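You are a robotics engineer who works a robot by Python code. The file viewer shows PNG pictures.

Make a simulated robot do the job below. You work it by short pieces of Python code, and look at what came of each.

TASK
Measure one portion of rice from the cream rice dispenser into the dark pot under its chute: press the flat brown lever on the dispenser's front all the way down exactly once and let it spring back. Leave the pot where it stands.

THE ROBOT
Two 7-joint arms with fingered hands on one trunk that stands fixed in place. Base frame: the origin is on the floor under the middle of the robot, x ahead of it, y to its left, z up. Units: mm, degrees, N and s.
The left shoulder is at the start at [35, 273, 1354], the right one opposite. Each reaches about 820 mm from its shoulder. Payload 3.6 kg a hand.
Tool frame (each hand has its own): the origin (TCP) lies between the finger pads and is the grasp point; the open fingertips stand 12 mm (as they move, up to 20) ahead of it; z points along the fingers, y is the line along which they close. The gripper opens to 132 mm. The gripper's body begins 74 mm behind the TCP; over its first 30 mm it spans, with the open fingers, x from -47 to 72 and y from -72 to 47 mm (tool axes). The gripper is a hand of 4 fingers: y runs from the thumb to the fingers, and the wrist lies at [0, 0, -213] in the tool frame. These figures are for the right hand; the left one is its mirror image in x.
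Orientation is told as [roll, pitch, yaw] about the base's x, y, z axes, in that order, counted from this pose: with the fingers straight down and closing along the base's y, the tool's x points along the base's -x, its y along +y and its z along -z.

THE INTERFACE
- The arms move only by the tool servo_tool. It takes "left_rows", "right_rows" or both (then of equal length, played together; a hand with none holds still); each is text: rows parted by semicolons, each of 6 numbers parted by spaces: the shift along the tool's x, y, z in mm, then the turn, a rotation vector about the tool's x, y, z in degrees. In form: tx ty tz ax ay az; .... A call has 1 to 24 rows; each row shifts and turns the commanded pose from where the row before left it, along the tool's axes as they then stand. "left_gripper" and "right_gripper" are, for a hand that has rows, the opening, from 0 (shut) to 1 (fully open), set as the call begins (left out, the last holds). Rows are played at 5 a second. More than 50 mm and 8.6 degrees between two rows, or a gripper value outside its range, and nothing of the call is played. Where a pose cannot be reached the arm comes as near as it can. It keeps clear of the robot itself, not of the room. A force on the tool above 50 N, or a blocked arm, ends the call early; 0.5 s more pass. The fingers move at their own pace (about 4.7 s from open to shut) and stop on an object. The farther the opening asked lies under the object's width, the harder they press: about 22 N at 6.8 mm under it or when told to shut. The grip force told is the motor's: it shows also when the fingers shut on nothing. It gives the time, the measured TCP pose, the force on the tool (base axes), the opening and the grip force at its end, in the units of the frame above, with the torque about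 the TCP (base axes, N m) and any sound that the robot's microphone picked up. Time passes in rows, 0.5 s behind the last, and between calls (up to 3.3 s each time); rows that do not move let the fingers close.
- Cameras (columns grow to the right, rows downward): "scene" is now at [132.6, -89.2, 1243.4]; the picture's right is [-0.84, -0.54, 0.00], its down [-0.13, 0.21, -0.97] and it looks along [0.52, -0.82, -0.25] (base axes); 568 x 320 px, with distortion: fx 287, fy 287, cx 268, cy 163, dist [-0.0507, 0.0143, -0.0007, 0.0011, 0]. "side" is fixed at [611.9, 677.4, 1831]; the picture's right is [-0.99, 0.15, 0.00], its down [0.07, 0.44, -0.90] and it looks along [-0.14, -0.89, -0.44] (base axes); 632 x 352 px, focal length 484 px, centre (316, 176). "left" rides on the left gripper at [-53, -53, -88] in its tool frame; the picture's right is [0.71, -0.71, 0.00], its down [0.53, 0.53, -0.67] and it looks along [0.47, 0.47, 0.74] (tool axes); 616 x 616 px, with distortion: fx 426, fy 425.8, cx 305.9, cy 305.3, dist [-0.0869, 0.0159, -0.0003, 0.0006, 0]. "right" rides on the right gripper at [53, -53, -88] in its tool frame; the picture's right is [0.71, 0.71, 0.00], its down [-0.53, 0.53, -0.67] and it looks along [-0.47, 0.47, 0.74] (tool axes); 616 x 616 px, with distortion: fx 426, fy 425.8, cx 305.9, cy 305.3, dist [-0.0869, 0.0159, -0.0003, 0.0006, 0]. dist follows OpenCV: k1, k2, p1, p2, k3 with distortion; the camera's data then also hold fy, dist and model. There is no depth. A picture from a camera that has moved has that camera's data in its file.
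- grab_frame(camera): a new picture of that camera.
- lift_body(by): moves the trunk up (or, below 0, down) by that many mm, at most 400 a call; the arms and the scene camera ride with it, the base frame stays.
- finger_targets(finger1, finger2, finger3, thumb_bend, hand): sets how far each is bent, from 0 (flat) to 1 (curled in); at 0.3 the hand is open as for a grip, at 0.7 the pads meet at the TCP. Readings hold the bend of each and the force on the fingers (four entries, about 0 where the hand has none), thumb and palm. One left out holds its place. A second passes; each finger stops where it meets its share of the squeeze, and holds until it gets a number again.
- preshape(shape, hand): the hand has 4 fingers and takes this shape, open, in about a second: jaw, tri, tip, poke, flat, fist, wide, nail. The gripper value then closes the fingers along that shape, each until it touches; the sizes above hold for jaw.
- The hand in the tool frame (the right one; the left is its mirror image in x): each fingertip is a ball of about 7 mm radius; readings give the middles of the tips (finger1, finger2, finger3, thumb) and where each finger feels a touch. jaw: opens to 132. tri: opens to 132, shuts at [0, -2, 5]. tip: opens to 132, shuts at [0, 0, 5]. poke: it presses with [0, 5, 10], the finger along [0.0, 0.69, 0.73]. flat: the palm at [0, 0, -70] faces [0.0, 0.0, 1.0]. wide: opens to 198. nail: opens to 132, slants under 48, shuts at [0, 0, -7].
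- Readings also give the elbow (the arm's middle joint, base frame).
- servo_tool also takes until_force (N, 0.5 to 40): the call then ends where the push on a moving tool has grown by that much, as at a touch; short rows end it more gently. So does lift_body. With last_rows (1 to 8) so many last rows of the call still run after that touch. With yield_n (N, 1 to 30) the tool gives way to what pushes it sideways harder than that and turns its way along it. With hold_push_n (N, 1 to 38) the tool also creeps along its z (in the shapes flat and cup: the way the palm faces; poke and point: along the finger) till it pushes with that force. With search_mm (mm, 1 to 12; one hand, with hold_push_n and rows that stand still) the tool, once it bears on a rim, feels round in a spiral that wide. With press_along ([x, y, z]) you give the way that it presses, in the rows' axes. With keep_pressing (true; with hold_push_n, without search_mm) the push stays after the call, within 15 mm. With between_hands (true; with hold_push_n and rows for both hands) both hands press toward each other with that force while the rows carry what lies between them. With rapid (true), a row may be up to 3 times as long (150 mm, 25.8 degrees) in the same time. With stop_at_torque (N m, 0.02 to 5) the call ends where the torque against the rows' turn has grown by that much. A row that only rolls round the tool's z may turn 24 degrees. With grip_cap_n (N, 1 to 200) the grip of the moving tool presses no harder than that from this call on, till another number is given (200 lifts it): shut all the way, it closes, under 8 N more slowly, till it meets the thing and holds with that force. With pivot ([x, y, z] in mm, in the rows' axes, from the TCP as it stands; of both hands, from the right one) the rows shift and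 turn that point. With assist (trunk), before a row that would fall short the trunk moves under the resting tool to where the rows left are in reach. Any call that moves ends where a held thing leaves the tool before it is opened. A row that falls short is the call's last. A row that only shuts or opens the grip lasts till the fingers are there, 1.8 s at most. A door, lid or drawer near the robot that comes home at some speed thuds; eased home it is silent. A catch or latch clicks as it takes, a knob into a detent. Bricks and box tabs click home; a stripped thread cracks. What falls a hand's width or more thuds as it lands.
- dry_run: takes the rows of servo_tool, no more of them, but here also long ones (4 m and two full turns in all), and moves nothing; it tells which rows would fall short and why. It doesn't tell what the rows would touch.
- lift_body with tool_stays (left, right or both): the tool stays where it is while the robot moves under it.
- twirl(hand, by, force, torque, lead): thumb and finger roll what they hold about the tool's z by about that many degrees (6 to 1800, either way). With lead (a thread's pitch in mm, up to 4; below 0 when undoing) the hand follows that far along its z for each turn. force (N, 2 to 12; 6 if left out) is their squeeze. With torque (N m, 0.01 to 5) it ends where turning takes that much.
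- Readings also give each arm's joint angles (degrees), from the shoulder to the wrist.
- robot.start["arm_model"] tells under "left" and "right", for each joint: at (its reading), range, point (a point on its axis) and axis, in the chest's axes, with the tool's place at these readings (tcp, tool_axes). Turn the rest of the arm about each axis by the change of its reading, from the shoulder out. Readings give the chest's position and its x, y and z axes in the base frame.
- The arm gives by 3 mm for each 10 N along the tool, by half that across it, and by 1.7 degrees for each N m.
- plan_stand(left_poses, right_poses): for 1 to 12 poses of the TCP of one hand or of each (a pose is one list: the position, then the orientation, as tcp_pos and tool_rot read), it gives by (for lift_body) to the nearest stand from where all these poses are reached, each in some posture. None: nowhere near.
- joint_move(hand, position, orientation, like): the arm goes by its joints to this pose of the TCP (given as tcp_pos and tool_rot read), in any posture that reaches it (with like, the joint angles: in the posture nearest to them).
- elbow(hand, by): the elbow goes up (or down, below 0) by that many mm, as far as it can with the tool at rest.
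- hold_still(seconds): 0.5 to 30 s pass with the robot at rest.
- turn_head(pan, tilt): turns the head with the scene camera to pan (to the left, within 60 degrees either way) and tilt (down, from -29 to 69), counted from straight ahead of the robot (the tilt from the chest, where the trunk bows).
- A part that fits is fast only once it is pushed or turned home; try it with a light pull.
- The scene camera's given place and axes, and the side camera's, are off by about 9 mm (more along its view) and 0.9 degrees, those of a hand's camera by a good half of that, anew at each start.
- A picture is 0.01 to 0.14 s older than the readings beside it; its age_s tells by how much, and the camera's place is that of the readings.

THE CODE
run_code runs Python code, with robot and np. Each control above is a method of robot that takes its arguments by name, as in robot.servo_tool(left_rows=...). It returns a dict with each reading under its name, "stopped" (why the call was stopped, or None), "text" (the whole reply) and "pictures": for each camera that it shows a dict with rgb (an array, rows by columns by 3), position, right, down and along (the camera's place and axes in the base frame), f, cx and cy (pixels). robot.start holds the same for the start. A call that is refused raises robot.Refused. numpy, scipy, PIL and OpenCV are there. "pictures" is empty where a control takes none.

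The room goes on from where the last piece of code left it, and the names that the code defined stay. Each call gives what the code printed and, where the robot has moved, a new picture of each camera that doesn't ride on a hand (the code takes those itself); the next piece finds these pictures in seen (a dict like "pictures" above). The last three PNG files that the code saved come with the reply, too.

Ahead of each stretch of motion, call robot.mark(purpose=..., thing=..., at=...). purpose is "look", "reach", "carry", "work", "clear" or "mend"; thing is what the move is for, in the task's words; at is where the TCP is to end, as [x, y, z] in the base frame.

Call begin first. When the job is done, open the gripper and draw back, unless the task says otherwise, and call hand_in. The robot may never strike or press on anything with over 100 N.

Request:
begin()

```text
The code runs in /workdir/runs/start0.
t: 0.0
left_tcp_pos: [285.5, -48.8, 1420.8]
left_tool_rot: [-0.1, 0.0, 0.1]
left_contact_force: [0.2, 0.1, -0.3]
left_ft_torque: [-0.04, -0.02, -0.02]
left_opening: 131.9
left_gripper_force: 0.1
left_shape: jaw
left_bend: [0.3, 0.3, 0.3, 0.3]
left_finger forces: [0.0, 0.1, 0.0, 0.0, 0.0, 0.1]
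left_fingertips: [[-72.7, -0.5, 4.7], [0.0, 73.2, 5.3], [73.0, 0.0, 4.9], [1.0, -73.1, 4.3]]
left_joint angles: [134.3, 27.3, -73.9, 80.7, -45.4, 97.8, -2.4]
left_elbow: [249.6, 230.8, 1574.6]
right_tcp_pos: [268.0, -322.1, 1391.7]
right_tool_rot: [0.0, -0.1, -0.1]
right_contact_force: [-0.3, 0.1, 0.4]
right_ft_torque: [0.01, -0.02, -0.01]
right_opening: 131.7
right_gripper_force: 0.0
right_shape: jaw
right_bend: [0.3, 0.3, 0.3, 0.3]
right_finger forces: [0.0, 0.0, 0.0, 0.0, 0.0, 0.0]
right_fingertips: [[71.9, -0.7, 4.8], [-0.3, 71.8, 5.0], [-72.0, 0.4, 5.0], [-0.4, -73.1, 4.9]]
right_joint angles: [5.4, 136.7, 28.6, 113.8, -34.0, 94.4, 128.3]
right_elbow: [33.6, -485.7, 1560.5]
trunk travel left (down, up): [-597.0, 79.0]
chest position: [0.8, 0.3, 1319.4]
chest axes: [[1.0, 0.0, -0.0021], [0.0, 1.0, 0.0001], [0.0021, -0.0001, 1.0]]
head pan, tilt: [-57.5, 14.3]
at 0 s; pictures: scene, side
```

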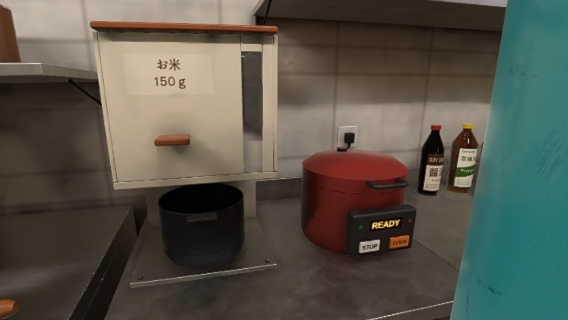

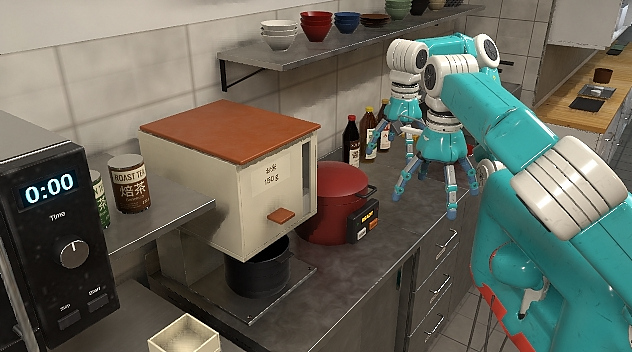

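```python
import cv2, json
from PIL import Image
print(robot.start.keys())
P=robot.start['pictures']
for k,v in P.items():
    print(k,{a:(b if a!='rgb' else b.shape) for a,b in v.items()})
print(robot.start['arm_model'])
def crop(p,box,s,name):
    im=Image.fromarray(p['rgb']).crop(box); im=im.resize((im.width*s,im.height*s),Image.BICUBIC); im.save(name)
crop(P['scene'],(80,0,320,320),4,'a.png')
crop(P['side'],(120,80,360,340),4,'b.png')
r=robot.grab_frame(camera='left')
print(r.keys())
pl=r['pictures']['left']
pr=robot.grab_frame(camera='right')['pictures']['right']
Image.fromarray(np.hstack([pl['rgb'],pr['rgb']])).save('c.png')
```

```text
dict_keys(['stopped', 'text', 't', 'left_tcp_pos', 'left_tool_rot', 'left_contact_force', 'left_ft_torque', 'left_opening', 'left_gripper_force', 'left_shape', 'left_bend', 'left_finger forces', 'left_fingertips', 'left_joint angles', 'left_elbow', 'right_tcp_pos', 'right_tool_rot', 'right_contact_force', 'right_ft_torque', 'right_opening', 'right_gripper_force', 'right_shape', 'right_bend', 'right_finger forces', 'right_fingertips', 'right_joint angles', 'right_elbow', 'trunk travel left (down, up)', 'chest position', 'chest axes', 'head pan, tilt', 'pictures', 'arm_model'])
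scene {'position': array([ 132.6,  -89.2, 1243.4]), 'right': array([-8.431e-01, -5.378e-01,  4.000e-04]), 'down': array([-0.1334,  0.2083, -0.9689]), 'along': array([ 0.521 , -0.817 , -0.2474]), 'f': 287.0, 'cx': 268.0, 'cy': 163.0, 'fy': 287.0, 'dist': array([-0.0507,  0.0143, -0.0007,  0.0011,  0.    ]), 'model': 'radial', 'age_s': 0.131, 'rgb': (320, 568, 3)}
right {'position': array([ 213.9, -375.6, 1478.7]), 'right': array([-7.063e-01,  7.079e-01,  3.000e-04]), 'down': array([0.5263, 0.5248, 0.669 ]), 'along': array([ 0.4734,  0.4728, -0.7432]), 'f': 426.0, 'cx': 305.9, 'cy': 305.3, 'fy': 425.8, 'dist': array([-0.0869,  0.0159, -0.0003,  0.0006,  0.    ]), 'model': 'radial', 'age_s': 0.132, 'rgb': (616, 616, 3)}
left {'position': array([ 340.1, -102.1, 1508.9]), 'right': array([-0.7075, -0.7067,  0.0016]), 'down': array([-0.5252,  0.5274,  0.6679]), 'along': array([-0.4728,  0.4716, -0.7443]), 'f': 426.0, 'cx': 305.9, 'cy': 305.3, 'fy': 425.8, 'dist': array([-0.0869,  0.0159, -0.0003,  0.0006,  0.    ]), 'model': 'radial', 'age_s': 0.107, 'rgb': (616, 616, 3)}
side {'position': array([ 611.9,  677.4, 1831. ]), 'right': array([-0.9883,  0.1525,  0.    ]), 'down': array([ 0.0678,  0.4394, -0.8957]), 'along': array([-0.1366, -0.8853, -0.4446]), 'f': 483.6, 'cx': 316.0, 'cy': 176.0, 'age_s': 0.12, 'rgb': (352, 632, 3)}
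{'left': {'at': [134.35, 27.33, -73.93, 80.72, -45.42, 97.79, -2.39], 'range': [[-66.0, 170.0], [-23.0, 147.0], [-147.0, 147.0], [2.0, 144.0], [-164.0, 164.0], [-115.0, 115.0], [-172.0, 172.0]], 'point': [[19.3, 214.6, 1.5], [33.6, 272.6, 34.1], [99.5, 269.3, 100.6], [251.0, 232.6, 256.2], [275.5, 145.0, 289.2], [283.7, -48.8, 315.9], [283.8, -48.8, 260.9]], 'axis': [[0.0002, -0.9554, -0.2955], [-0.6994, -0.2113, 0.6828], [-0.7035, 0.035, -0.7098], [0.707, -0.0673, -0.704], [-0.042, 0.9897, -0.1367], [0.9991, 0.0427, 0.0022], [-0.0022, 0.0011, 1.0]], 'slides': [False, False, False, False, False, False, False], 'tcp': [284.2, -49.0, 103.1], 'tool_axes': [[-1.0, -0.001, -0.0022], [-0.001, 1.0, -0.0011], [0.0022, -0.0011, -1.0]]}, 'right': {'at': [5.35, 136.68, 28.62, 113.76, -33.99, 94.38, 128.32], 'range': [[-66.0, 170.0], [-23.0, 147.0], [-147.0, 147.0], [2.0, 144.0], [-164.0, 164.0], [-115.0, 115.0], [-172.0, 172.0]], 'point': [[19.3, -214.5, 1.5], [21.1, -282.5, 1.6], [16.8, -346.8, 69.5], [31.0, -485.9, 239.8], [111.8, -442.9, 271.2], [265.1, -322.1, 286.6], [265.2, -322.0, 231.6]], 'axis': [[-0.0002, -0.9553, 0.2956], [-0.9956, -0.0276, -0.0896], [-0.0463, -0.6866, 0.7255], [-0.5485, 0.6245, 0.556], [0.7828, 0.6173, 0.0788], [-0.6191, 0.7853, -0.0016], [0.003, 0.0003, -1.0]], 'slides': [False, False, False, False, False, False, False], 'tcp': [265.7, -322.0, 73.7], 'tool_axes': [[-1.0, 0.0012, -0.003], [0.0012, 1.0, 0.0003], [0.003, 0.0003, -1.0]]}}
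dict_keys(['stopped', 'text', 'taken', 'pictures'])
at 0 s; pictures: a.png, b.png, c.png
```

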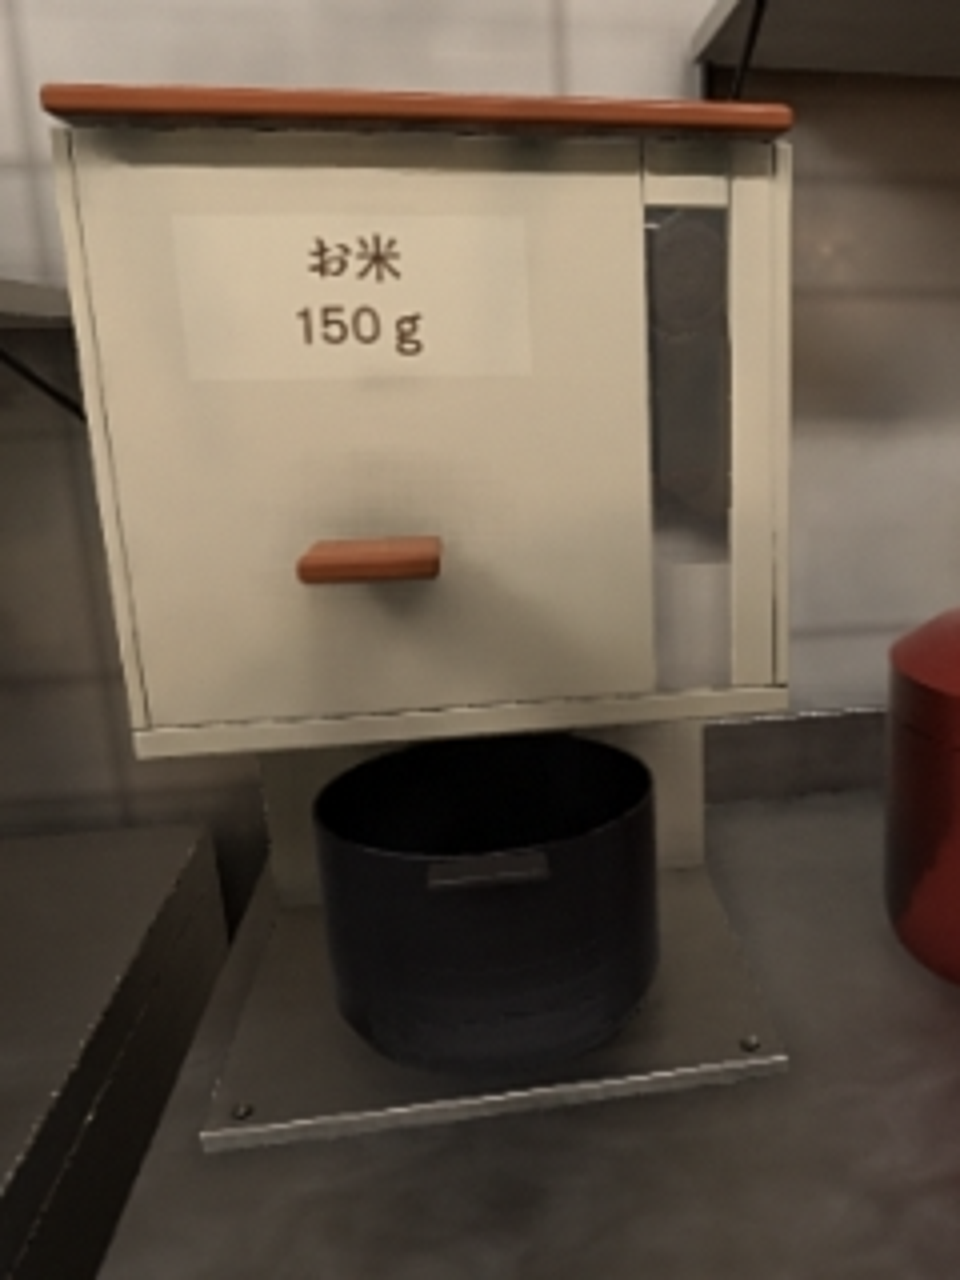

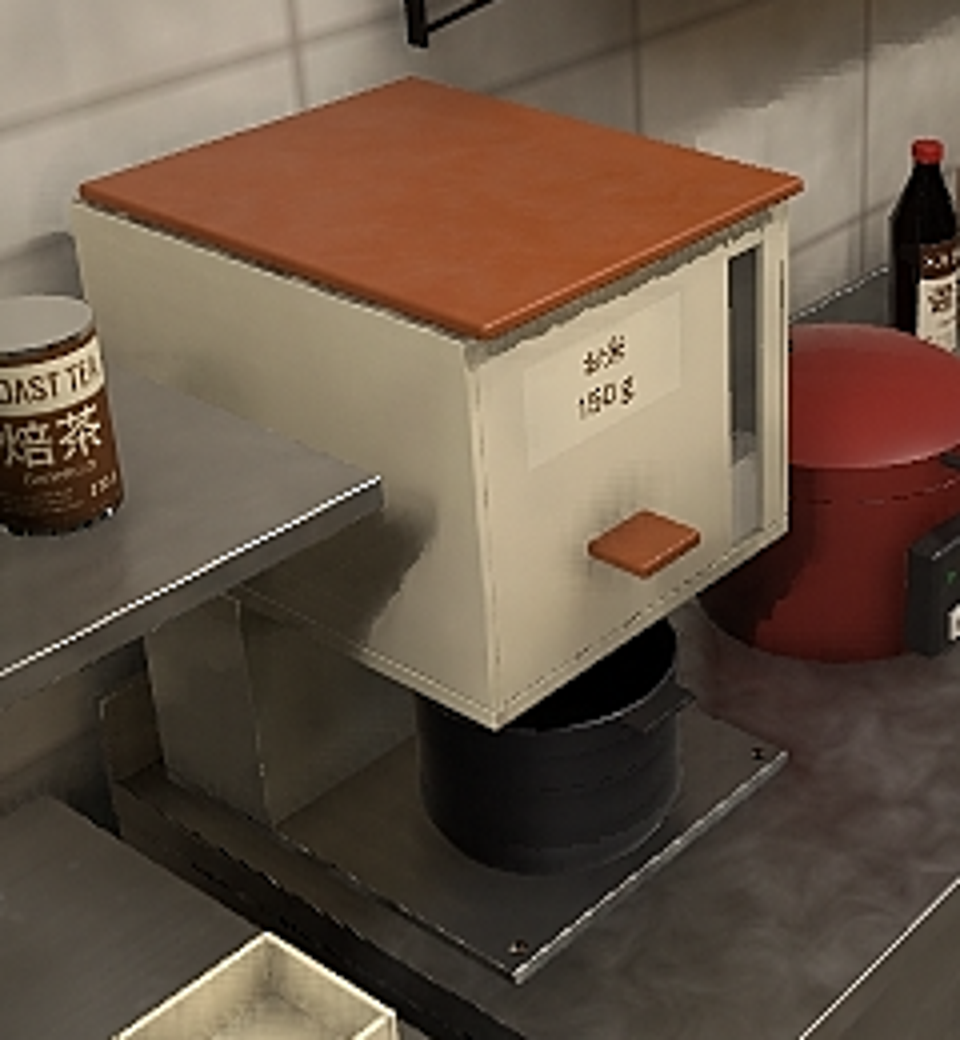

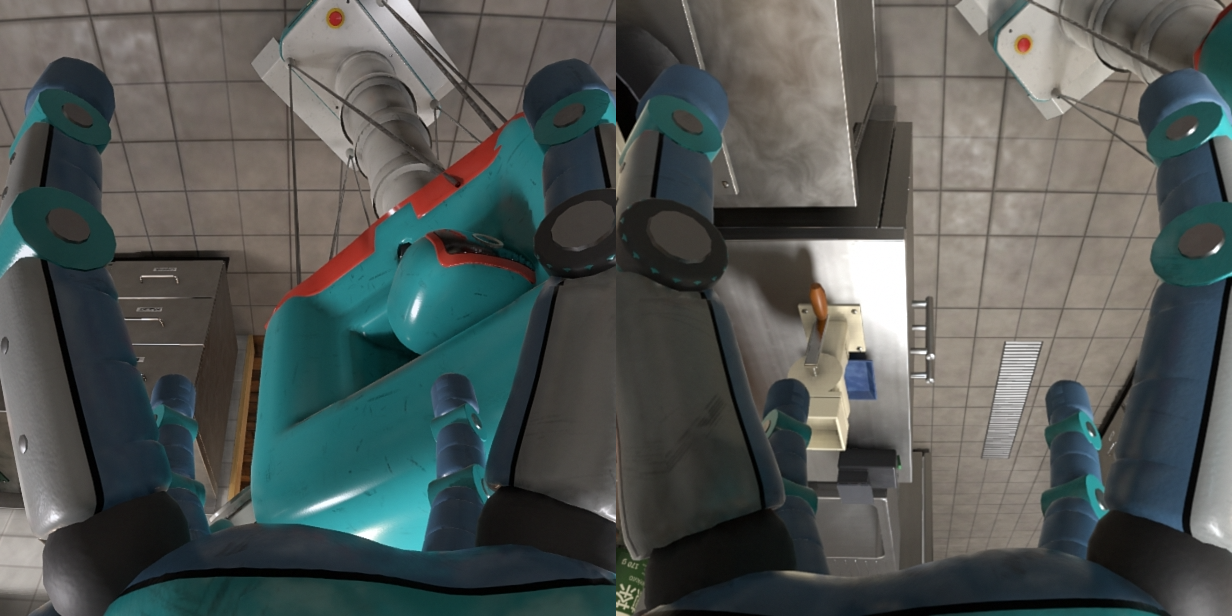

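```python
np.set_printoptions(precision=2,suppress=True)
def ray(p,u,v):
    K=np.array([[p['f'],0,p['cx']],[0,p.get('fy',p['f']),p['cy']],[0,0,1.]])
    d=np.array(p.get('dist',np.zeros(5)),float)
    x,y=cv2.undistortPoints(np.array([[[u,v]]],float),K,d)[0,0]
    r=x*np.array(p['right'])+y*np.array(p['down'])+np.array(p['along'])
    return np.array(p['position'],float),r/np.linalg.norm(r)
def tri(rays):
    A=np.zeros((3,3));b=np.zeros(3)
    for o,d in rays:
        M=np.eye(3)-np.outer(d,d);A+=M;b+=M@o
    X=np.linalg.solve(A,b)
    return X,[float(np.linalg.norm(np.cross(X-o,d))) for o,d in rays]
def proj(p,X):
    X=np.atleast_2d(X)-np.array(p['position'])
    R=np.array([p['right'],p['down'],p['along']])
    K=np.array([[p['f'],0,p['cx']],[0,p.get('fy',p['f']),p['cy']],[0,0,1.]])
    return cv2.projectPoints((X@R.T).astype(float),np.zeros(3),np.zeros(3),K,np.array(p.get('dist',np.zeros(5)),float))[0][:,0]
pts={'lev_bl':((318,540),(588,543)),'lev_br':((440,537),(645,510)),'lev_fr':((440,555),(700,533)),'lev_fl':((298,561),(645,567)),
'lid_fl':((42,88),(485,328)),'lid_fr':((792,105),(803,180)),'bot_fl':((137,758),(497,730)),'bot_fr':((788,708),(788,532)),
'pl_fl':((203,1135),(517,972)),'pl_fr':((787,1057),(787,755)),'sc_l':((241,1110),(518,948)),'sc_r':((750,1043),(757,753)),
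'win_tl':((644,206),(728,258)),'win_tr':((729,207),(762,242)),'lab_bl':((187,380),(529,468)),'lab_tr':((526,214),(682,292))}
X={}
for k,(a,b) in pts.items():
    X[k],e=tri([ray(P['scene'],80+a[0]/4-.5,a[1]/4-.5),ray(P['side'],120+b[0]/4-.5,80+b[1]/4-.5)])
    print(k,X[k],np.round(e,1))
crop(P['scene'],(140,120,210,160),14,'a.png')
crop(P['side'],(255,195,310,235),16,'b.png')
```

```text
lev_bl [ 575.02 -418.61 1169.84] [5.2 5.2]
lev_br [ 534.6  -455.24 1169.96] [5.5 5.5]
lev_fr [ 500.66 -423.48 1168.36] [4.8 4.8]
lev_fl [ 540.67 -383.06 1169.08] [5.9 5.9]
lid_fl [ 631.67 -349.89 1358.06] [7.5 7.5]
lid_fr [ 411.81 -564.98 1359.91] [5.9 5.9]
bot_fl [ 640.94 -356.98 1071.26] [5.7 5.7]
bot_fr [ 418.24 -572.8  1075.11] [3.8 3.8]
pl_fl [ 639.76 -359.97  864.55] [4.6 4.6]
pl_fr [ 418.16 -572.01  869.8 ] [1.3 1.3]
sc_l [ 638.43 -381.42  866.88] [4.4 4.4]
sc_r [ 442.32 -572.53  871.96] [3.1 3.1]
win_tl [ 468.77 -530.39 1318.19] [6.9 6.9]
win_tr [ 441.25 -558.09 1317.99] [6. 6.]
lab_bl [ 611.06 -386.83 1243.52] [7.7 7.7]
lab_tr [ 504.09 -490.04 1312.94] [6.5 6.5]
at 0 s; pictures: a.png, b.png
```

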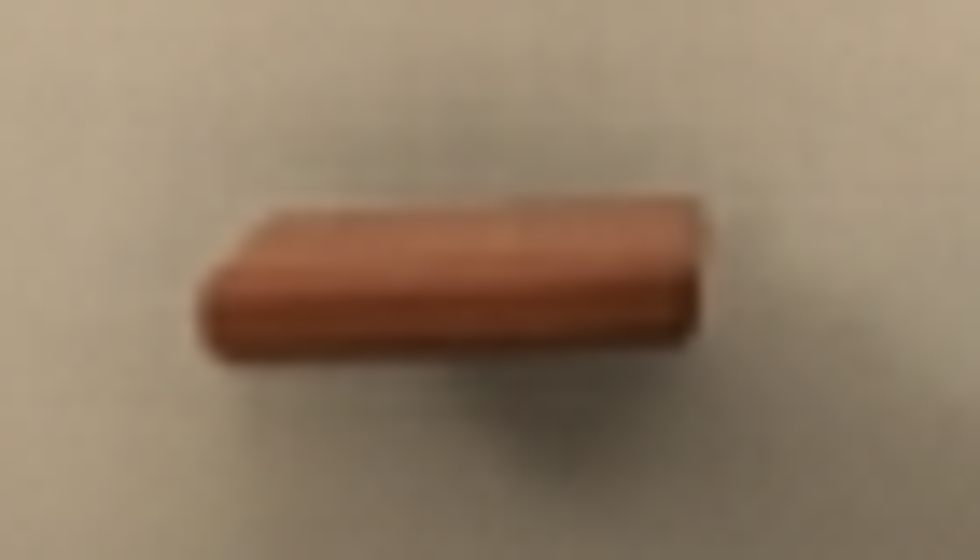

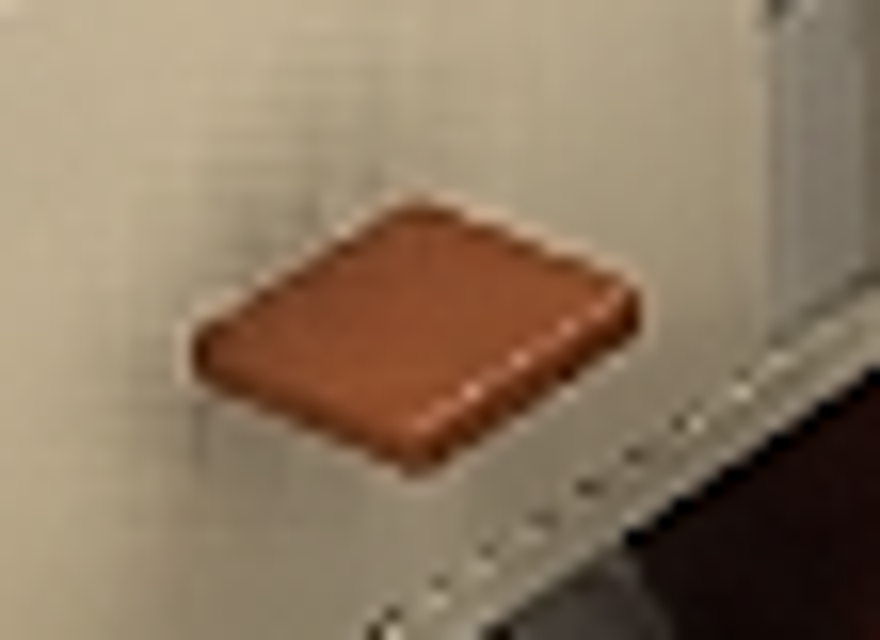

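```python
from scipy.spatial.transform import Rotation as Rot, Slerp
R0=np.diag([-1.,1,-1])
def toR(rpy): return Rot.from_euler('xyz',rpy,degrees=True).as_matrix()@R0
def toRPY(R): return Rot.from_matrix(R@R0).as_euler('xyz',degrees=True)
def pose(r,h='right'): return np.array(r[h+'_tcp_pos'],float),toR(r[h+'_tool_rot'])
def rows_from(p,R,poses):
    out=[]
    for q,Q in poses:
        t=R.T@(q-p); a=Rot.from_matrix(R.T@Q).as_rotvec(degrees=True)
        out.append(' '.join('%.3f'%x for x in np.r_[t,a])); p,R=q,Q
    return '; '.join(out)
def line(p,R,q,Q,n,ease=True):
    sl=Slerp([0,1],Rot.from_matrix([R,Q])); out=[]
    for i in range(1,n+1):
        s=i/n
        if ease: s=.5-.5*np.cos(np.pi*s)
        out.append((p+(q-p)*s,sl(min(s,1)).as_matrix()))
    return out
nrm=np.array([-.697,.717,0]); nrm/=np.linalg.norm(nrm); up=np.array([0,0,1.]); lat=np.cross(up,nrm)
th=np.radians(45)
zt=-nrm*np.sin(th)-up*np.cos(th); yt=nrm*np.cos(th)-up*np.sin(th); xt=np.cross(yt,zt)
Rp=np.c_[xt,yt,zt]; print(Rp,toRPY(Rp))
C=np.mean([X[k] for k in X if k.startswith('lev')],0); print(C,C@nrm,C@lat)
pre=C+nrm*18+up*55
p,R=pose(robot.start)
way=line(p,R,pre,Rp,14)
print(robot.dry_run(right_rows=rows_from(p,R,way+[(C+nrm*8+up*10,Rp),(C+nrm*8-up*30,Rp),(C+nrm*8-up*60,Rp)]))['text'])
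```

```text
[[-0.72 -0.49  0.49]
 [-0.7   0.51 -0.51]
 [ 0.   -0.71 -0.71]] [-45.     0.    44.19]
[ 537.74 -420.1  1169.31] -676.0483919705654 -92.75420410485167
right hand would fall short: row 15, 16, 17 (row 15: joint 1, 2 at its end (1 is at the shoulder); short by 35.0 mm and 0.0 degrees; another posture of the arm reaches the last pose; with assist the robot looks for a place from which the rows are in reach)
right fingertips at the last pose, as now bent (base frame): [[482.0, -467.0, 1107.0], [498.0, -380.0, 1056.0], [585.0, -366.0, 1106.0], [569.0, -454.0, 1158.0]]
at 0 s; pictures: scene, side
```

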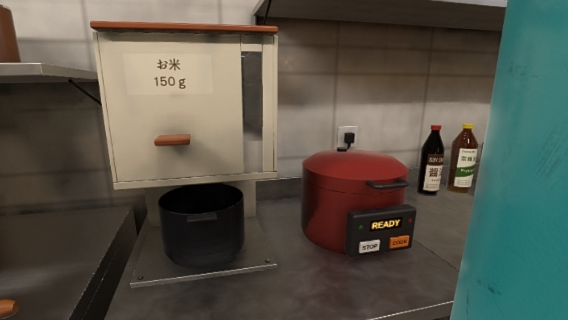

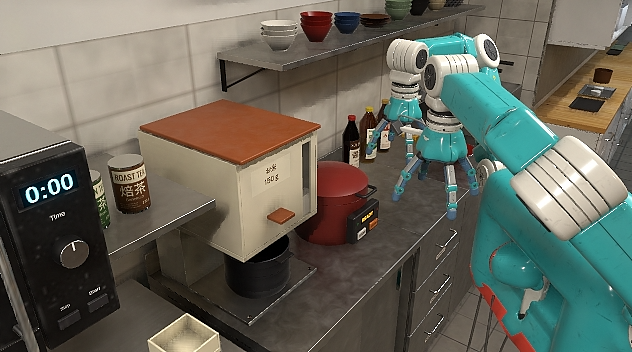

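```python
from scipy.optimize import least_squares
AM=robot.start['arm_model']
cp=np.array(robot.start['chest position']); cA=np.array(robot.start['chest axes']).T
def fk(q,h='right',dz=0):
    m=AM[h]; Rr=np.eye(3); t=np.zeros(3); J=[]
    for i in range(7):
        a=np.array(m['axis'][i]); pt=np.array(m['point'][i])
        J.append(Rr@pt+t)
        Ri=Rot.from_rotvec(a/np.linalg.norm(a)*np.radians(q[i]-m['at'][i])).as_matrix()
        t=t+Rr@(pt-Ri@pt); Rr=Rr@Ri
    o=cp+[0,0,dz]
    return cA@(Rr@np.array(m['tcp'])+t)+o, cA@Rr@np.array(m['tool_axes']).T, np.array(J)@cA.T+o
def ik(pq,Q,q0,h='right',dz=0,w=0.02):
    lo,hi=np.array(AM[h]['range']).T
    def f(q):
        a,b,_=fk(q,h,dz)
        return np.r_[a-pq,3*Rot.from_matrix(Q.T@b).as_rotvec(degrees=True),w*(q-q0)]
    s=least_squares(f,np.clip(q0,lo+1,hi-1),bounds=(lo,hi))
    return s.x,np.linalg.norm(s.fun[:6])
q0=np.array(robot.start['right_joint angles'])
def Rlean(thd,yawd=0):
    th=np.radians(thd); n=Rot.from_euler('z',yawd,degrees=True).apply(nrm)
    zt=-n*np.sin(th)-up*np.cos(th); yt=n*np.cos(th)-up*np.sin(th)
    return np.c_[np.cross(yt,zt),yt,zt]
for thd,yw in [(45,0),(35,0),(45,20),(45,-20),(35,20),(35,-20),(55,0),(45,40)]:
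    Q=Rlean(thd,yw)
    way=line(p,R,pre,Q,14)+[(C+nrm*8+up*z,Q) for z in (35,20,5,-10,-25,-40,-55,-70)]
    print(thd,yw,robot.dry_run(right_rows=rows_from(p,R,way))['text'].split('\n')[0])
    q=q0
    for i,(a,b) in enumerate(way):
        q,e=ik(a,b,q)
        if i in(13,21): print('   ',q,round(e,1),fk(q)[2][3])
print(robot.plan_stand(right_poses=[list(pre)+list(toRPY(Rp)),list(C-up*60)+list(toRPY(Rp))])['text'])
```

```text
45 0 right hand would fall short: row 15, 16, 17, 18, 19, 20, 21, 22 (row 15: joint 1, 2 at its end (1 is at the shoulder); short by 12.0 mm and 0.0 degrees; another posture of the arm reaches the last pose; with assist the robot looks for a place from which the rows are in reach)
    [ -65.24  147.     63.15  102.61 -111.12   73.99  106.31] 0.0 [ 207.12 -468.19 1474.17]
    [ -66.    147.     43.99  107.84 -123.86   49.85  121.64] 43.3 [ 207.18 -475.07 1464.37]
35 0 right hand would fall short: row 16, 17, 18, 19, 20, 21, 22 (row 16: joint 1, 2 at its end (1 is at the shoulder); short by 15.0 mm and 0.0 degrees; another posture of the arm reaches the last pose; with assist the robot looks for a place from which the rows are in reach)
    [-63.03 147.    61.64  96.1  -97.26  70.27  95.8 ] 0.0 [ 204.29 -466.5  1480.39]
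    [ -66.    147.     45.05  102.99 -109.62   46.05  110.01] 36.9 [ 207.29 -474.7  1464.74]
45 20 right hand would fall short: row 21, 22 (row 21: joint 1, 2 at its end (1 is at the shoulder); short by 16.0 mm and 0.0 degrees; another posture of the arm reaches the last pose; with assist the robot looks for a place from which the rows are in reach)
    [ -43.91  147.     34.13  110.27 -110.67   45.78   98.51] 0.0 [ 171.08 -459.28 1523.91]
    [ -66.    147.     39.7   108.21 -135.27   40.42  116.09] 18.3 [ 206.63 -476.61 1462.92]
45 -20 right hand would fall short: row 10, 11, 12, 13, 15, 17, 18, 19, 20, 21, 22 (row 10: joint 1, 2 at its end (1 is at the shoulder); short by 15.0 mm and 2.0 degrees; another posture of the arm reaches the last pose; with assist the robot looks for a place from which the rows are in reach)
    [ -66.    147.     65.66  100.24 -106.27   80.47  117.06] 30.6 [ 207.97 -468.22 1472.88]
    [ -66.    147.     47.24  105.85 -113.43   56.74  128.89] 69.1 [ 207.51 -473.94 1465.52]
35 20 right hand would fall short: row 21, 22 (row 21: joint 1, 2 at its end (1 is at the shoulder); short by 15.0 mm and 0.0 degrees; another posture of the arm reaches the last pose; with assist the robot looks for a place from which the rows are in reach)
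    [-45.62 147.    37.22 102.29 -89.78  46.64  78.63] 0.0 [ 174.7  -459.44 1520.6 ]
    [ -66.    147.     41.93  102.64 -113.83   36.91   96.66] 15.7 [ 206.93 -475.81 1463.66]
35 -20 right hand would fall short: row 11, 12, 13, 15, 17, 18, 19, 20, 21, 22 (row 11: joint 1, 2 at its end (1 is at the shoulder); short by 23.0 mm and 3.0 degrees; another posture of the arm reaches the last pose; with assist the robot looks for a place from which the rows are in reach)
    [-66.   147.    66.47  94.32 -96.42  77.99 110.46] 23.4 [ 207.93 -468.   1473.22]
    [ -66.    147.     47.44  101.69 -103.01   52.75  121.61] 59.0 [ 207.53 -473.87 1465.6 ]
55 0 right hand would fall short: row 13, 15, 16, 17, 18, 19, 20, 21, 22 (row 13: joint 1, 2 at its end (1 is at the shoulder); short by 10.0 mm and 2.0 degrees; another posture of the arm reaches the last pose; with assist the robot looks for a place from which the rows are in reach)
    [ -66.    147.     61.48  108.77 -123.52   77.28  115.46] 5.5 [ 208.08 -469.4  1471.11]
    [ -66.    147.     42.39  111.93 -135.62   54.37  130.33] 53.6 [ 206.99 -475.64 1463.81]
45 40 every row is in reach
    [ -39.48  140.14   27.08  111.18 -109.98   28.44   76.91] 0.0 [ 142.62 -487.73 1517.9 ]
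    [ -66.    146.07   34.47  106.13 -150.28   26.08  113.69] 0.0 [ 202.39 -482.23 1460.85]
by: 0.0
at 0 s; pictures: scene, side
```

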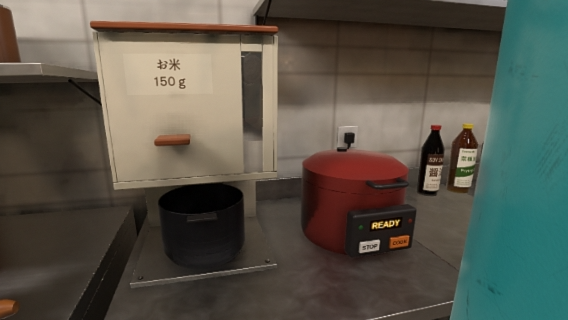

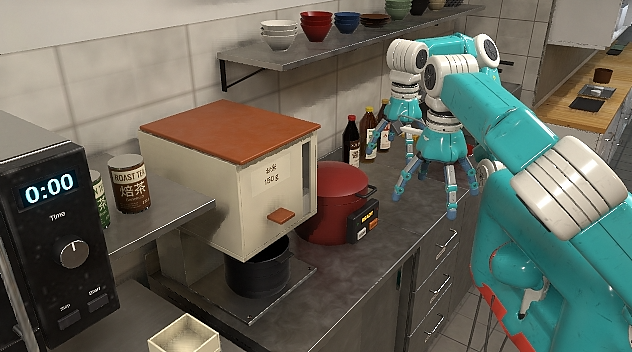

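```python
for dz in (-120,-160,-200):
  for thd,yw in [(45,0),(45,8)]:
    Q=Rlean(thd,yw); d=np.array([0,0,dz])
    way=line(p+d,R,pre,Q,14)+[(C+nrm*8+up*z,Q) for z in (35,20,5,-10,-25,-40,-55,-70,-85)]
    print(dz,thd,yw,robot.dry_run(right_rows=rows_from(p+d,R,way))['text'].split('\n')[0][:150])
    q=q0
    for i,(a,b) in enumerate(way):
        q,e=ik(a,b,q,dz=dz)
        if i in(13,20,22): print('   ',q,round(e,1),fk(q,dz=dz)[2][3],fk(q,dz=dz)[2][5])
```

```text
-120 45 0 right hand would fall short: row 23 (row 23: joint 1, 2 at its end (1 is at the shoulder); short by 15.0 mm and 0.0 degrees; another posture of the ar
    [-47.41 147.    58.54  95.22 -96.23  78.2   91.59] 0.0 [ 177.01 -453.62 1403.78] [ 420.27 -299.29 1374.89]
    [ -63.74  147.     62.    100.39 -109.56   72.9   103.77] 0.0 [ 205.23 -467.08 1358.34] [ 427.25 -306.45 1264.89]
    [ -66.    147.     60.07  102.23 -112.83   69.51  107.58] 4.8 [ 208.08 -469.81 1350.53] [ 422.27 -311.69 1236.74]
-120 45 8 every row is in reach
    [-37.2  147.    45.12  99.   -91.75  66.39  86.08] 0.0 [ 155.01 -450.28 1423.71] [ 406.27 -314.95 1374.89]
    [ -53.27  147.     48.    104.15 -107.69   60.75  100.96] 0.0 [ 189.34 -461.94 1383.8 ] [ 413.25 -322.1  1264.89]
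    [ -59.63  147.     51.15  104.63 -112.94   60.98  104.67] 0.0 [ 199.64 -466.59 1366.48] [ 413.26 -322.1  1234.89]
-160 45 0 every row is in reach
    [-46.41 147.    62.74  90.45 -94.5   82.64  86.  ] 0.0 [ 174.13 -451.61 1368.  ] [ 420.26 -299.3  1374.89]
    [ -56.28  147.     58.67   98.77 -103.76   73.38   99.28] 0.0 [ 194.11 -461.15 1339.34] [ 427.25 -306.45 1264.89]
    [ -61.65  147.     60.9   100.09 -108.01   72.88  102.74] 0.0 [ 202.39 -465.41 1324.31] [ 427.25 -306.45 1234.89]
-160 45 8 every row is in reach
    [-35.18 147.    47.71  94.28 -88.12  70.4   80.05] 0.0 [ 149.51 -448.02 1389.06] [ 406.26 -314.96 1374.89]
    [ -46.35  147.     45.48  102.54 -101.15   61.5    95.25] 0.0 [ 176.03 -457.01 1361.63] [ 413.25 -322.11 1264.9 ]
    [ -51.37  147.     47.2   103.85 -106.     60.82   99.6 ] 0.0 [ 185.92 -460.58 1348.79] [ 413.25 -322.11 1234.9 ]
-200 45 0 every row is in reach
    [-49.96 147.    73.25  84.44 -96.57  89.8   80.13] 0.0 [ 179.74 -451.87 1322.85] [ 420.25 -299.31 1374.89]
    [ -58.94  144.8    68.86   95.78 -103.77   80.49   93.02] 0.0 [ 190.1  -470.   1293.93] [ 427.24 -306.46 1264.9 ]
    [ -61.56  145.05   67.57   97.97 -106.26   78.21   96.83] 0.0 [ 195.02 -471.62 1286.06] [ 427.25 -306.46 1234.89]
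-200 45 8 every row is in reach
    [-35.55 147.    53.13  88.35 -86.5   75.82  74.27] 0.0 [ 149.51 -446.5  1350.16] [ 406.25 -314.97 1374.89]
    [-43.72 145.64  48.54  99.67 -97.04  65.61  88.87] 0.0 [ 166.34 -459.9  1327.22] [ 413.24 -322.12 1264.9 ]
    [ -46.42  146.16   47.38  101.88 -100.53   63.17   93.48] 0.0 [ 173.67 -460.09 1320.87] [ 413.25 -322.11 1234.9 ]
at 0 s; pictures: scene, side
```

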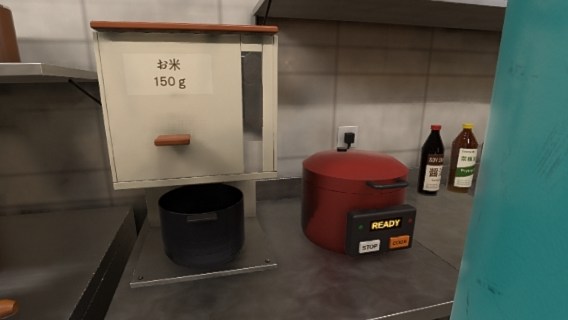

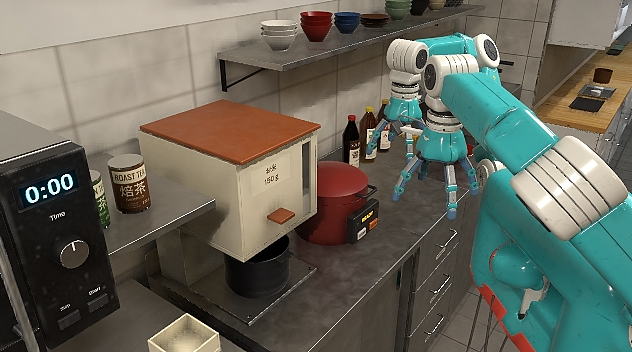

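```python
robot.mark(purpose='reach',thing='flat brown lever',at=[float(v) for v in pre])
r=robot.lift_body(by=-160); print(r['stopped'])
r=robot.preshape(shape='poke',hand='right'); print(r['text'])
pr=robot.grab_frame(camera='right')['pictures']['right']; Image.fromarray(pr['rgb']).save('c.png')
ps=robot.grab_frame(camera='side')['pictures']['side']; crop(ps,(330,60,510,260),5,'b.png')
```

```text
None
t: 4.1
left_tcp_pos: [286.0, -48.8, 1261.0]
left_tool_rot: [0.0, 0.1, 0.1]
left_contact_force: [0.1, -0.6, 0.2]
left_ft_torque: [0.04, -0.02, 0.01]
left_opening: 131.9
left_gripper_force: 0.0
left_shape: jaw
left_bend: [0.3, 0.3, 0.3, 0.3]
left_finger forces: [0.1, 0.0, 0.0, 0.0, 0.1, 0.0]
left_fingertips: [[-72.7, -0.5, 4.7], [0.0, 73.2, 5.3], [73.0, 0.0, 4.9], [1.0, -73.1, 4.3]]
left_joint angles: [127.0, 23.8, -60.1, 81.3, -55.0, 105.9, 5.5]
left_elbow: [288.0, 225.0, 1378.9]
right_tcp_pos: [266.7, -323.1, 1232.4]
right_tool_rot: [0.0, -0.1, -0.1]
right_contact_force: [-0.2, 0.3, 0.4]
right_ft_torque: [-0.02, 0.0, -0.01]
right_opening: 0.1
right_gripper_force: 0.1
right_shape: poke
right_bend: [0.77, 0.76, 0.77, 0.92]
right_finger forces: [0.1, 0.0, 0.0, 0.0, 0.0, 0.1]
right_fingertips: [[18.1, 0.0, -24.9], [-0.2, 18.3, -24.3], [-18.0, -0.2, -24.9], [-0.6, 3.2, 4.1]]
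right_joint angles: [16.5, 146.8, 12.9, 115.0, -27.0, 88.8, 118.6]
right_elbow: [7.5, -448.1, 1425.9]
trunk travel left (down, up): [-437.0, 239.0]
chest position: [6.1, 0.2, 1160.7]
chest axes: [[0.9997, 0.0, -0.0253], [0.0, 1.0, 0.0001], [0.0253, -0.0001, 0.9997]]
head pan, tilt: [-57.5, 14.3]
at 4 s; pictures: scene, side, c.png, b.png
```

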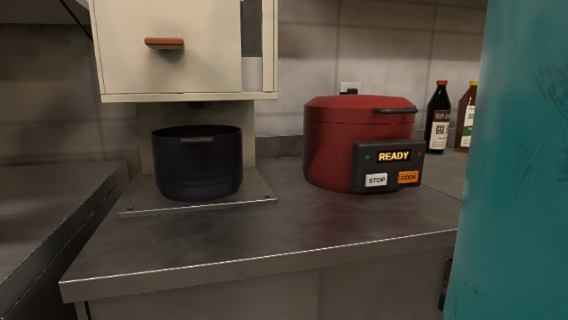

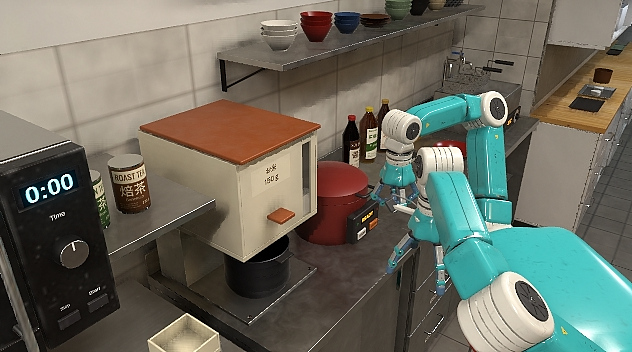

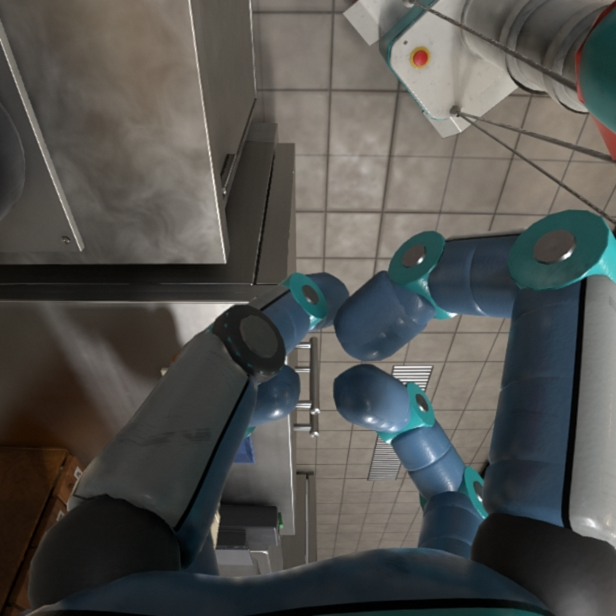

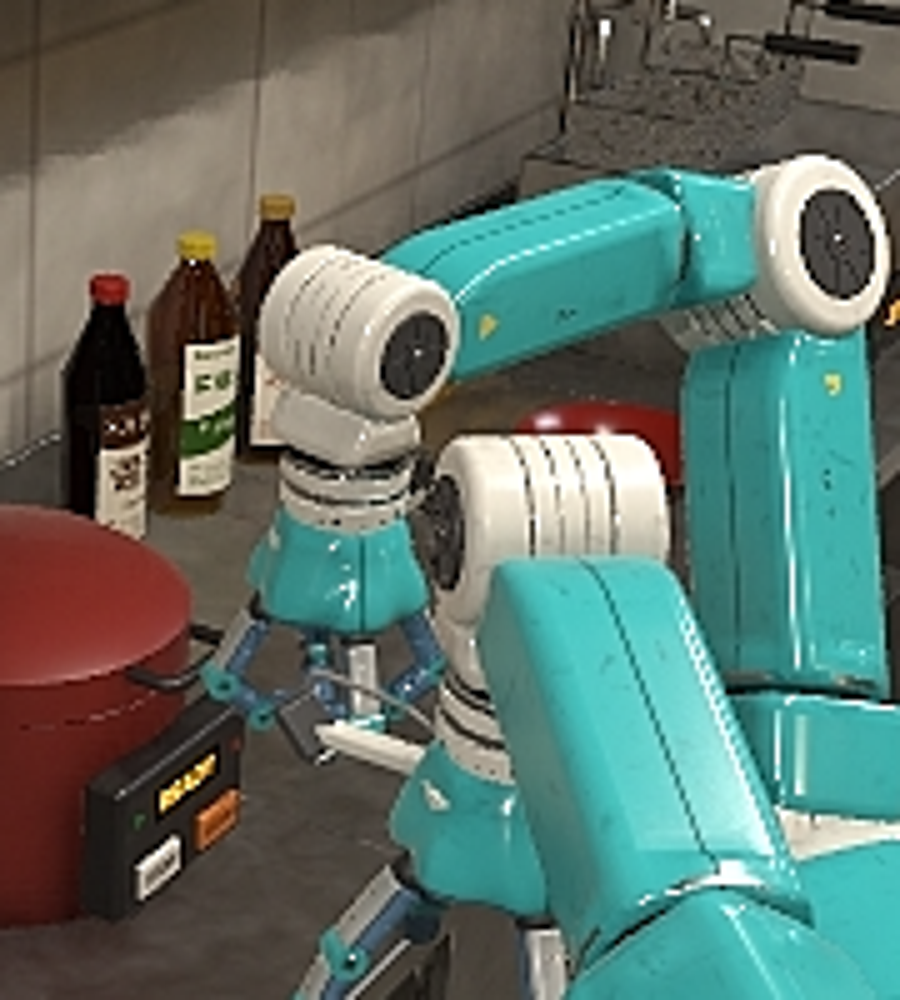

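```python
S1=seen['scene']; crop(S1,(90,0,300,220),5,'a.png'); crop(S1,(130,25,200,65),14,'b.png')
p,R=pose(r)
def onplane(pic,u,v,n,d):
    o,dr=ray(pic,u,v); return o+dr*(d-n@o)/(n@dr)
for nm,(u,v),xo in [('f2 dist',(416,255),8),('f2 mid',(556,246),9),('th dist',(309,296),7),('th mid',(257,338),8),('f2dist edge',(428,232),8)]:
    print(nm,R.T@(onplane(pr,u,v,R[:,0],R[:,0]@p+xo)-p))
print(proj(pr,p+(R@np.array(r['right_fingertips']).T).T))
print({k:S1[k] for k in ('position','right','down','along')})
for k in X: print(k,(proj(S1,X[k])[0]+.5-[90,0])*5)
```

```text
f2 dist [ 8.   65.64 78.15]
f2 mid [    9.   -1159.08 -1207.42]
th dist [ 7.   -6.17 -9.71]
th mid [  8.   -20.6  -33.83]
f2dist edge [  8.    97.16 133.96]
[[369.14 331.36]
 [358.15 402.81]
 [254.27 403.76]
 [312.85 296.31]]
{'position': array([ 133.3,  -89.2, 1081.8]), 'right': array([-0.84, -0.54,  0.  ]), 'down': array([-0.13,  0.21, -0.97]), 'along': array([ 0.52, -0.82, -0.25])}
lev_bl [316.28 188.25]
lev_br [481.05 190.5 ]
lev_fr [477.99 170.3 ]
lev_fl [286.84 162.58]
lid_fl [ -55.77 -503.28]
lid_fr [ 957.24 -399.04]
bot_fl [ 70.1 488.8]
bot_fr [944.7  470.18]
pl_fl [ 154.72 1044.14]
pl_fr [939.21 978.48]
sc_l [ 207.13 1021.26]
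sc_r [890.86 962.4 ]
win_tl [ 759.96 -257.14]
win_tr [ 872.19 -245.19]
lab_bl [144.93 -54.5 ]
lab_tr [ 601.15 -259.7 ]
at 4 s; pictures: a.png, b.png
```

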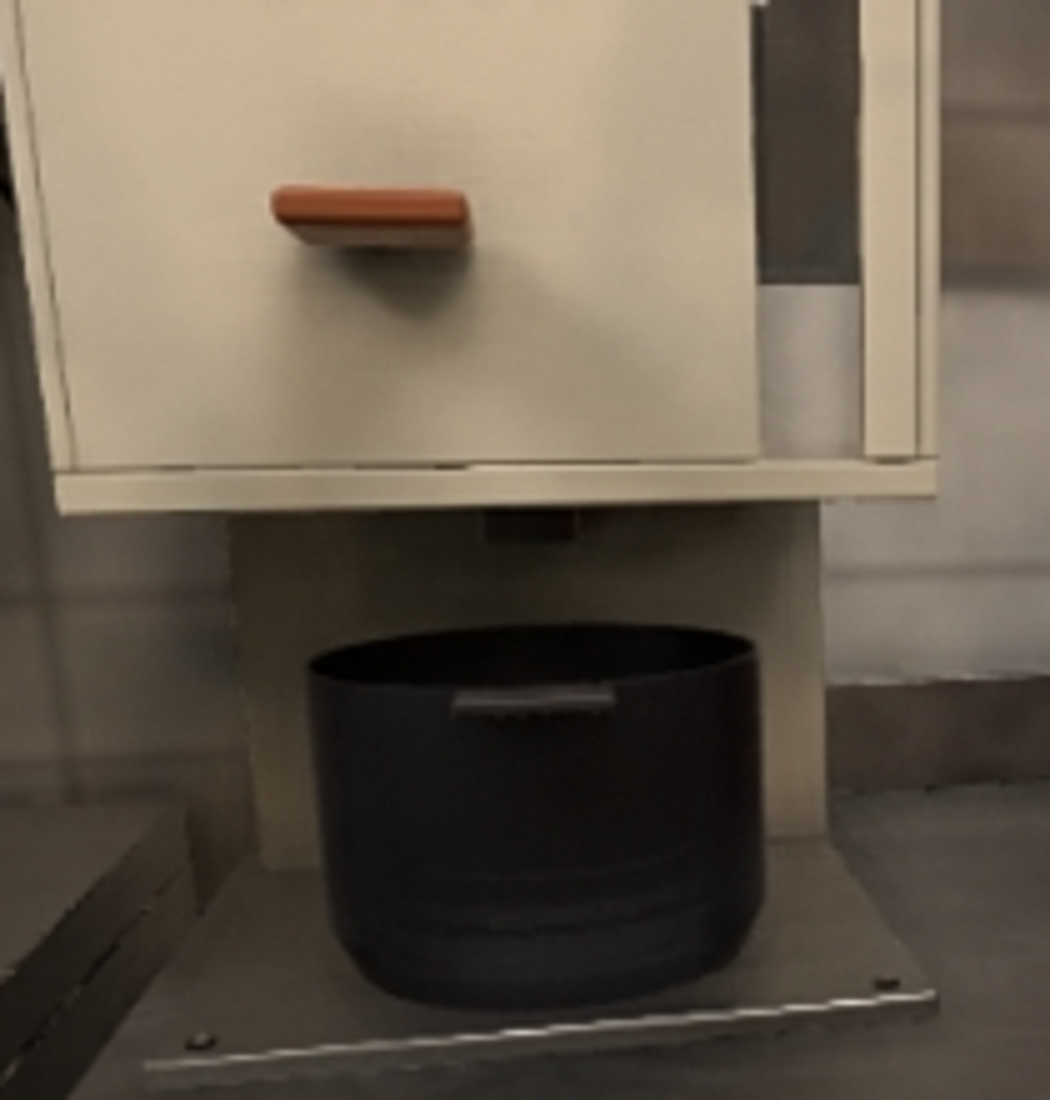

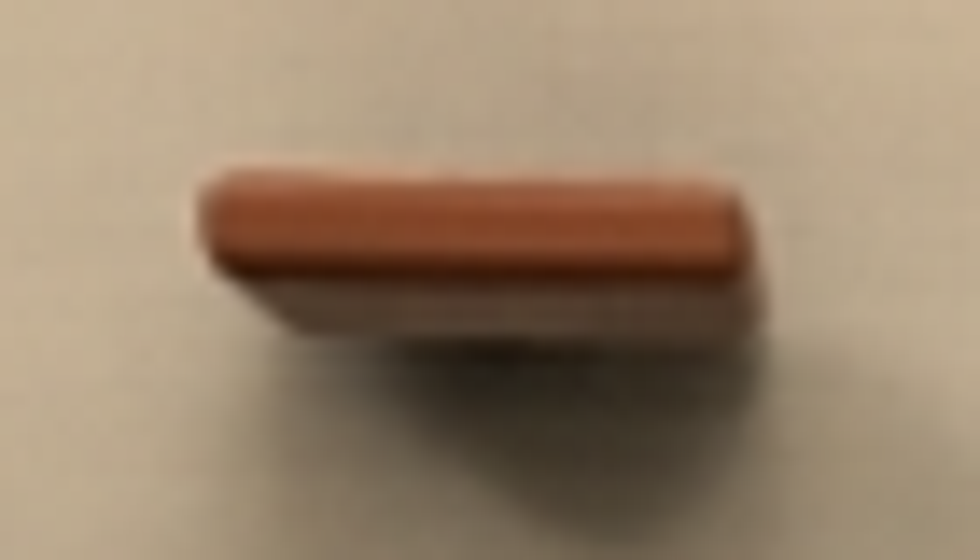

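```python
for nm,(u,v),yo in [('f1 dist',(416,255),-8),('f1 mid',(556,246),-9),('f1dist edge',(428,232),-7)]:
    print(nm,R.T@(onplane(pr,u,v,R[:,1],R[:,1]@p+yo)-p))
print('f2 dist',R.T@(onplane(pr,422,403,R[:,0],R[:,0]@p+8)-p))
p1={'lev_fl':(273,186),'lev_fr':(468,190),'bot_fl':(60,515),'bot_fr':(937,497),'pl_fl':(145,1066),'pl_fr':(935,993),'sc_l':(201,1041),'sc_r':(886,983)}
for k,c in p1.items():
    a,b=pts[k]
    r0=ray(P['scene'],80+a[0]/4-.5,a[1]/4-.5); r1=ray(S1,90+c[0]/5-.5,c[1]/5-.5); r2=ray(P['side'],120+b[0]/4-.5,80+b[1]/4-.5)
    Y,e=tri([r0,r1]); Z,e2=tri([r0,r1,r2]); print(k,Y,np.round(e,1),round(Y@nrm),'|',Z,np.round(e2,1),round(Z@nrm))
Q=Rlean(42,0)
way=line(p,R,pre,Q,14)+[(C+nrm*8+up*z,Q) for z in (35,20,5,-10,-25,-40,-55,-70)]
print(robot.dry_run(right_rows=rows_from(p,R,way))['text'])
```

```text
f1 dist [ 35.75  -8.   -23.52]
f1 mid [ 54.62  -9.   -41.18]
f1dist edge [ 39.03  -7.   -18.35]
f2 dist [  8.    35.67 -19.99]
lev_fl [ 547.85 -383.46 1163.06] [0.7 0.7] -657 | [ 542.61 -382.87 1166.58] [3.3 5.4 8.6] -653
lev_fr [ 506.88 -425.11 1163.34] [0.5 0.5] -658 | [ 502.35 -423.88 1166.17] [2.7 4.3 7. ] -654
bot_fl [ 654.59 -359.98 1062.  ] [0.6 0.6] -714 | [ 642.7  -356.88 1067.65] [2.9 6.2 8.9] -704
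bot_fr [ 432.36 -591.94 1064.36] [0.5 0.5] -726 | [ 420.47 -576.62 1070.25] [1.8 6.1 7.1] -707
pl_fl [ 651.88 -362.56  851.77] [1.1 1.1] -714 | [ 640.55 -359.1   861.29] [1.8 5.7 7.5] -704
pl_fr [ 428.13 -586.72  856.41] [0.7 0.7] -719 | [ 419.12 -573.58  866.26] [0.8 3.8 3.5] -703
sc_l [ 649.94 -384.96  854.64] [0.5 0.5] -729 | [ 639.29 -381.22  863.5 ] [2. 5. 7.] -719
sc_r [ 455.18 -589.65  854.48] [0.6 0.6] -740 | [ 443.66 -574.85  866.86] [1.1 5.4 6. ] -721
every row is in reach
right fingertips at the last pose, as now bent (base frame): [[508.0, -414.0, 1118.0], [511.0, -391.0, 1106.0], [533.0, -388.0, 1118.0], [532.0, -413.0, 1094.0]]
at 4 s; pictures: scene, side
```

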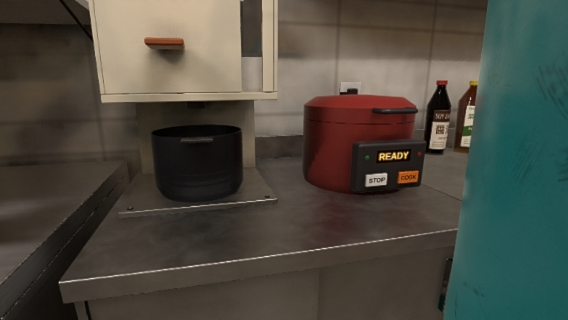

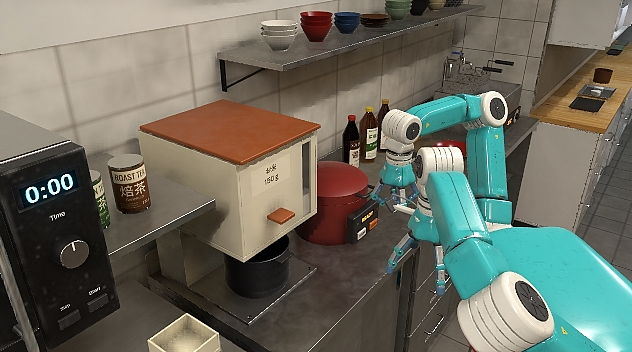

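```python
Q=Rlean(44,0)
C=C+np.array([2,0,-3.])
pre=C+nrm*14+up*45
robot.mark(purpose='reach',thing='flat brown lever',at=[float(v) for v in pre])
way=line(p,R,pre,Q,14)
r=robot.servo_tool(right_rows=rows_from(p,R,way))
def show(r):
    print('stopped:',r['stopped'])
    print('\n'.join(l for l in r['text'].split('\n') if not l.startswith('left_')))
show(r)
pr=robot.grab_frame(camera='right')['pictures']['right']; crop(pr,(0,0,616,616),2,'c.png')
ps=robot.grab_frame(camera='side')['pictures']['side']; crop(ps,(220,110,400,290),6,'b.png')
pc=robot.grab_frame(camera='scene')['pictures']['scene']; crop(pc,(90,0,290,120),6,'a.png')
```

```text
stopped: None
t: 7.9
right_tcp_pos: [530.8, -408.5, 1211.6]
right_tool_rot: [-43.7, 0.0, 44.1]
right_contact_force: [-0.4, -0.2, -0.2]
right_ft_torque: [0.01, 0.03, -0.02]
right_opening: 0.1
right_gripper_force: 0.0
right_shape: poke
right_bend: [0.77, 0.76, 0.77, 0.9]
right_finger forces: [0.0, 0.0, 0.0, 0.1, 0.0, 0.0]
right_fingertips: [[20.4, -0.8, -26.8], [0.0, 20.0, -26.9], [-19.9, 0.5, -25.8], [0.1, -0.2, 5.9]]
right_joint angles: [-44.6, 146.6, 60.6, 91.0, -93.2, 81.2, 86.3]
right_elbow: [182.9, -454.1, 1370.3]
right joints allow a turn about the tool's z of: [80.0, -250.0]
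trunk travel left (down, up): [-437.0, 239.0]
chest position: [6.3, 0.3, 1160.8]
chest axes: [[0.9997, 0.0, -0.0254], [0.0, 1.0, 0.0], [0.0254, 0.0, 0.9997]]
head pan, tilt: [-57.5, 14.3]
at 8 s; pictures: scene, side, c.png, b.png, a.png
```

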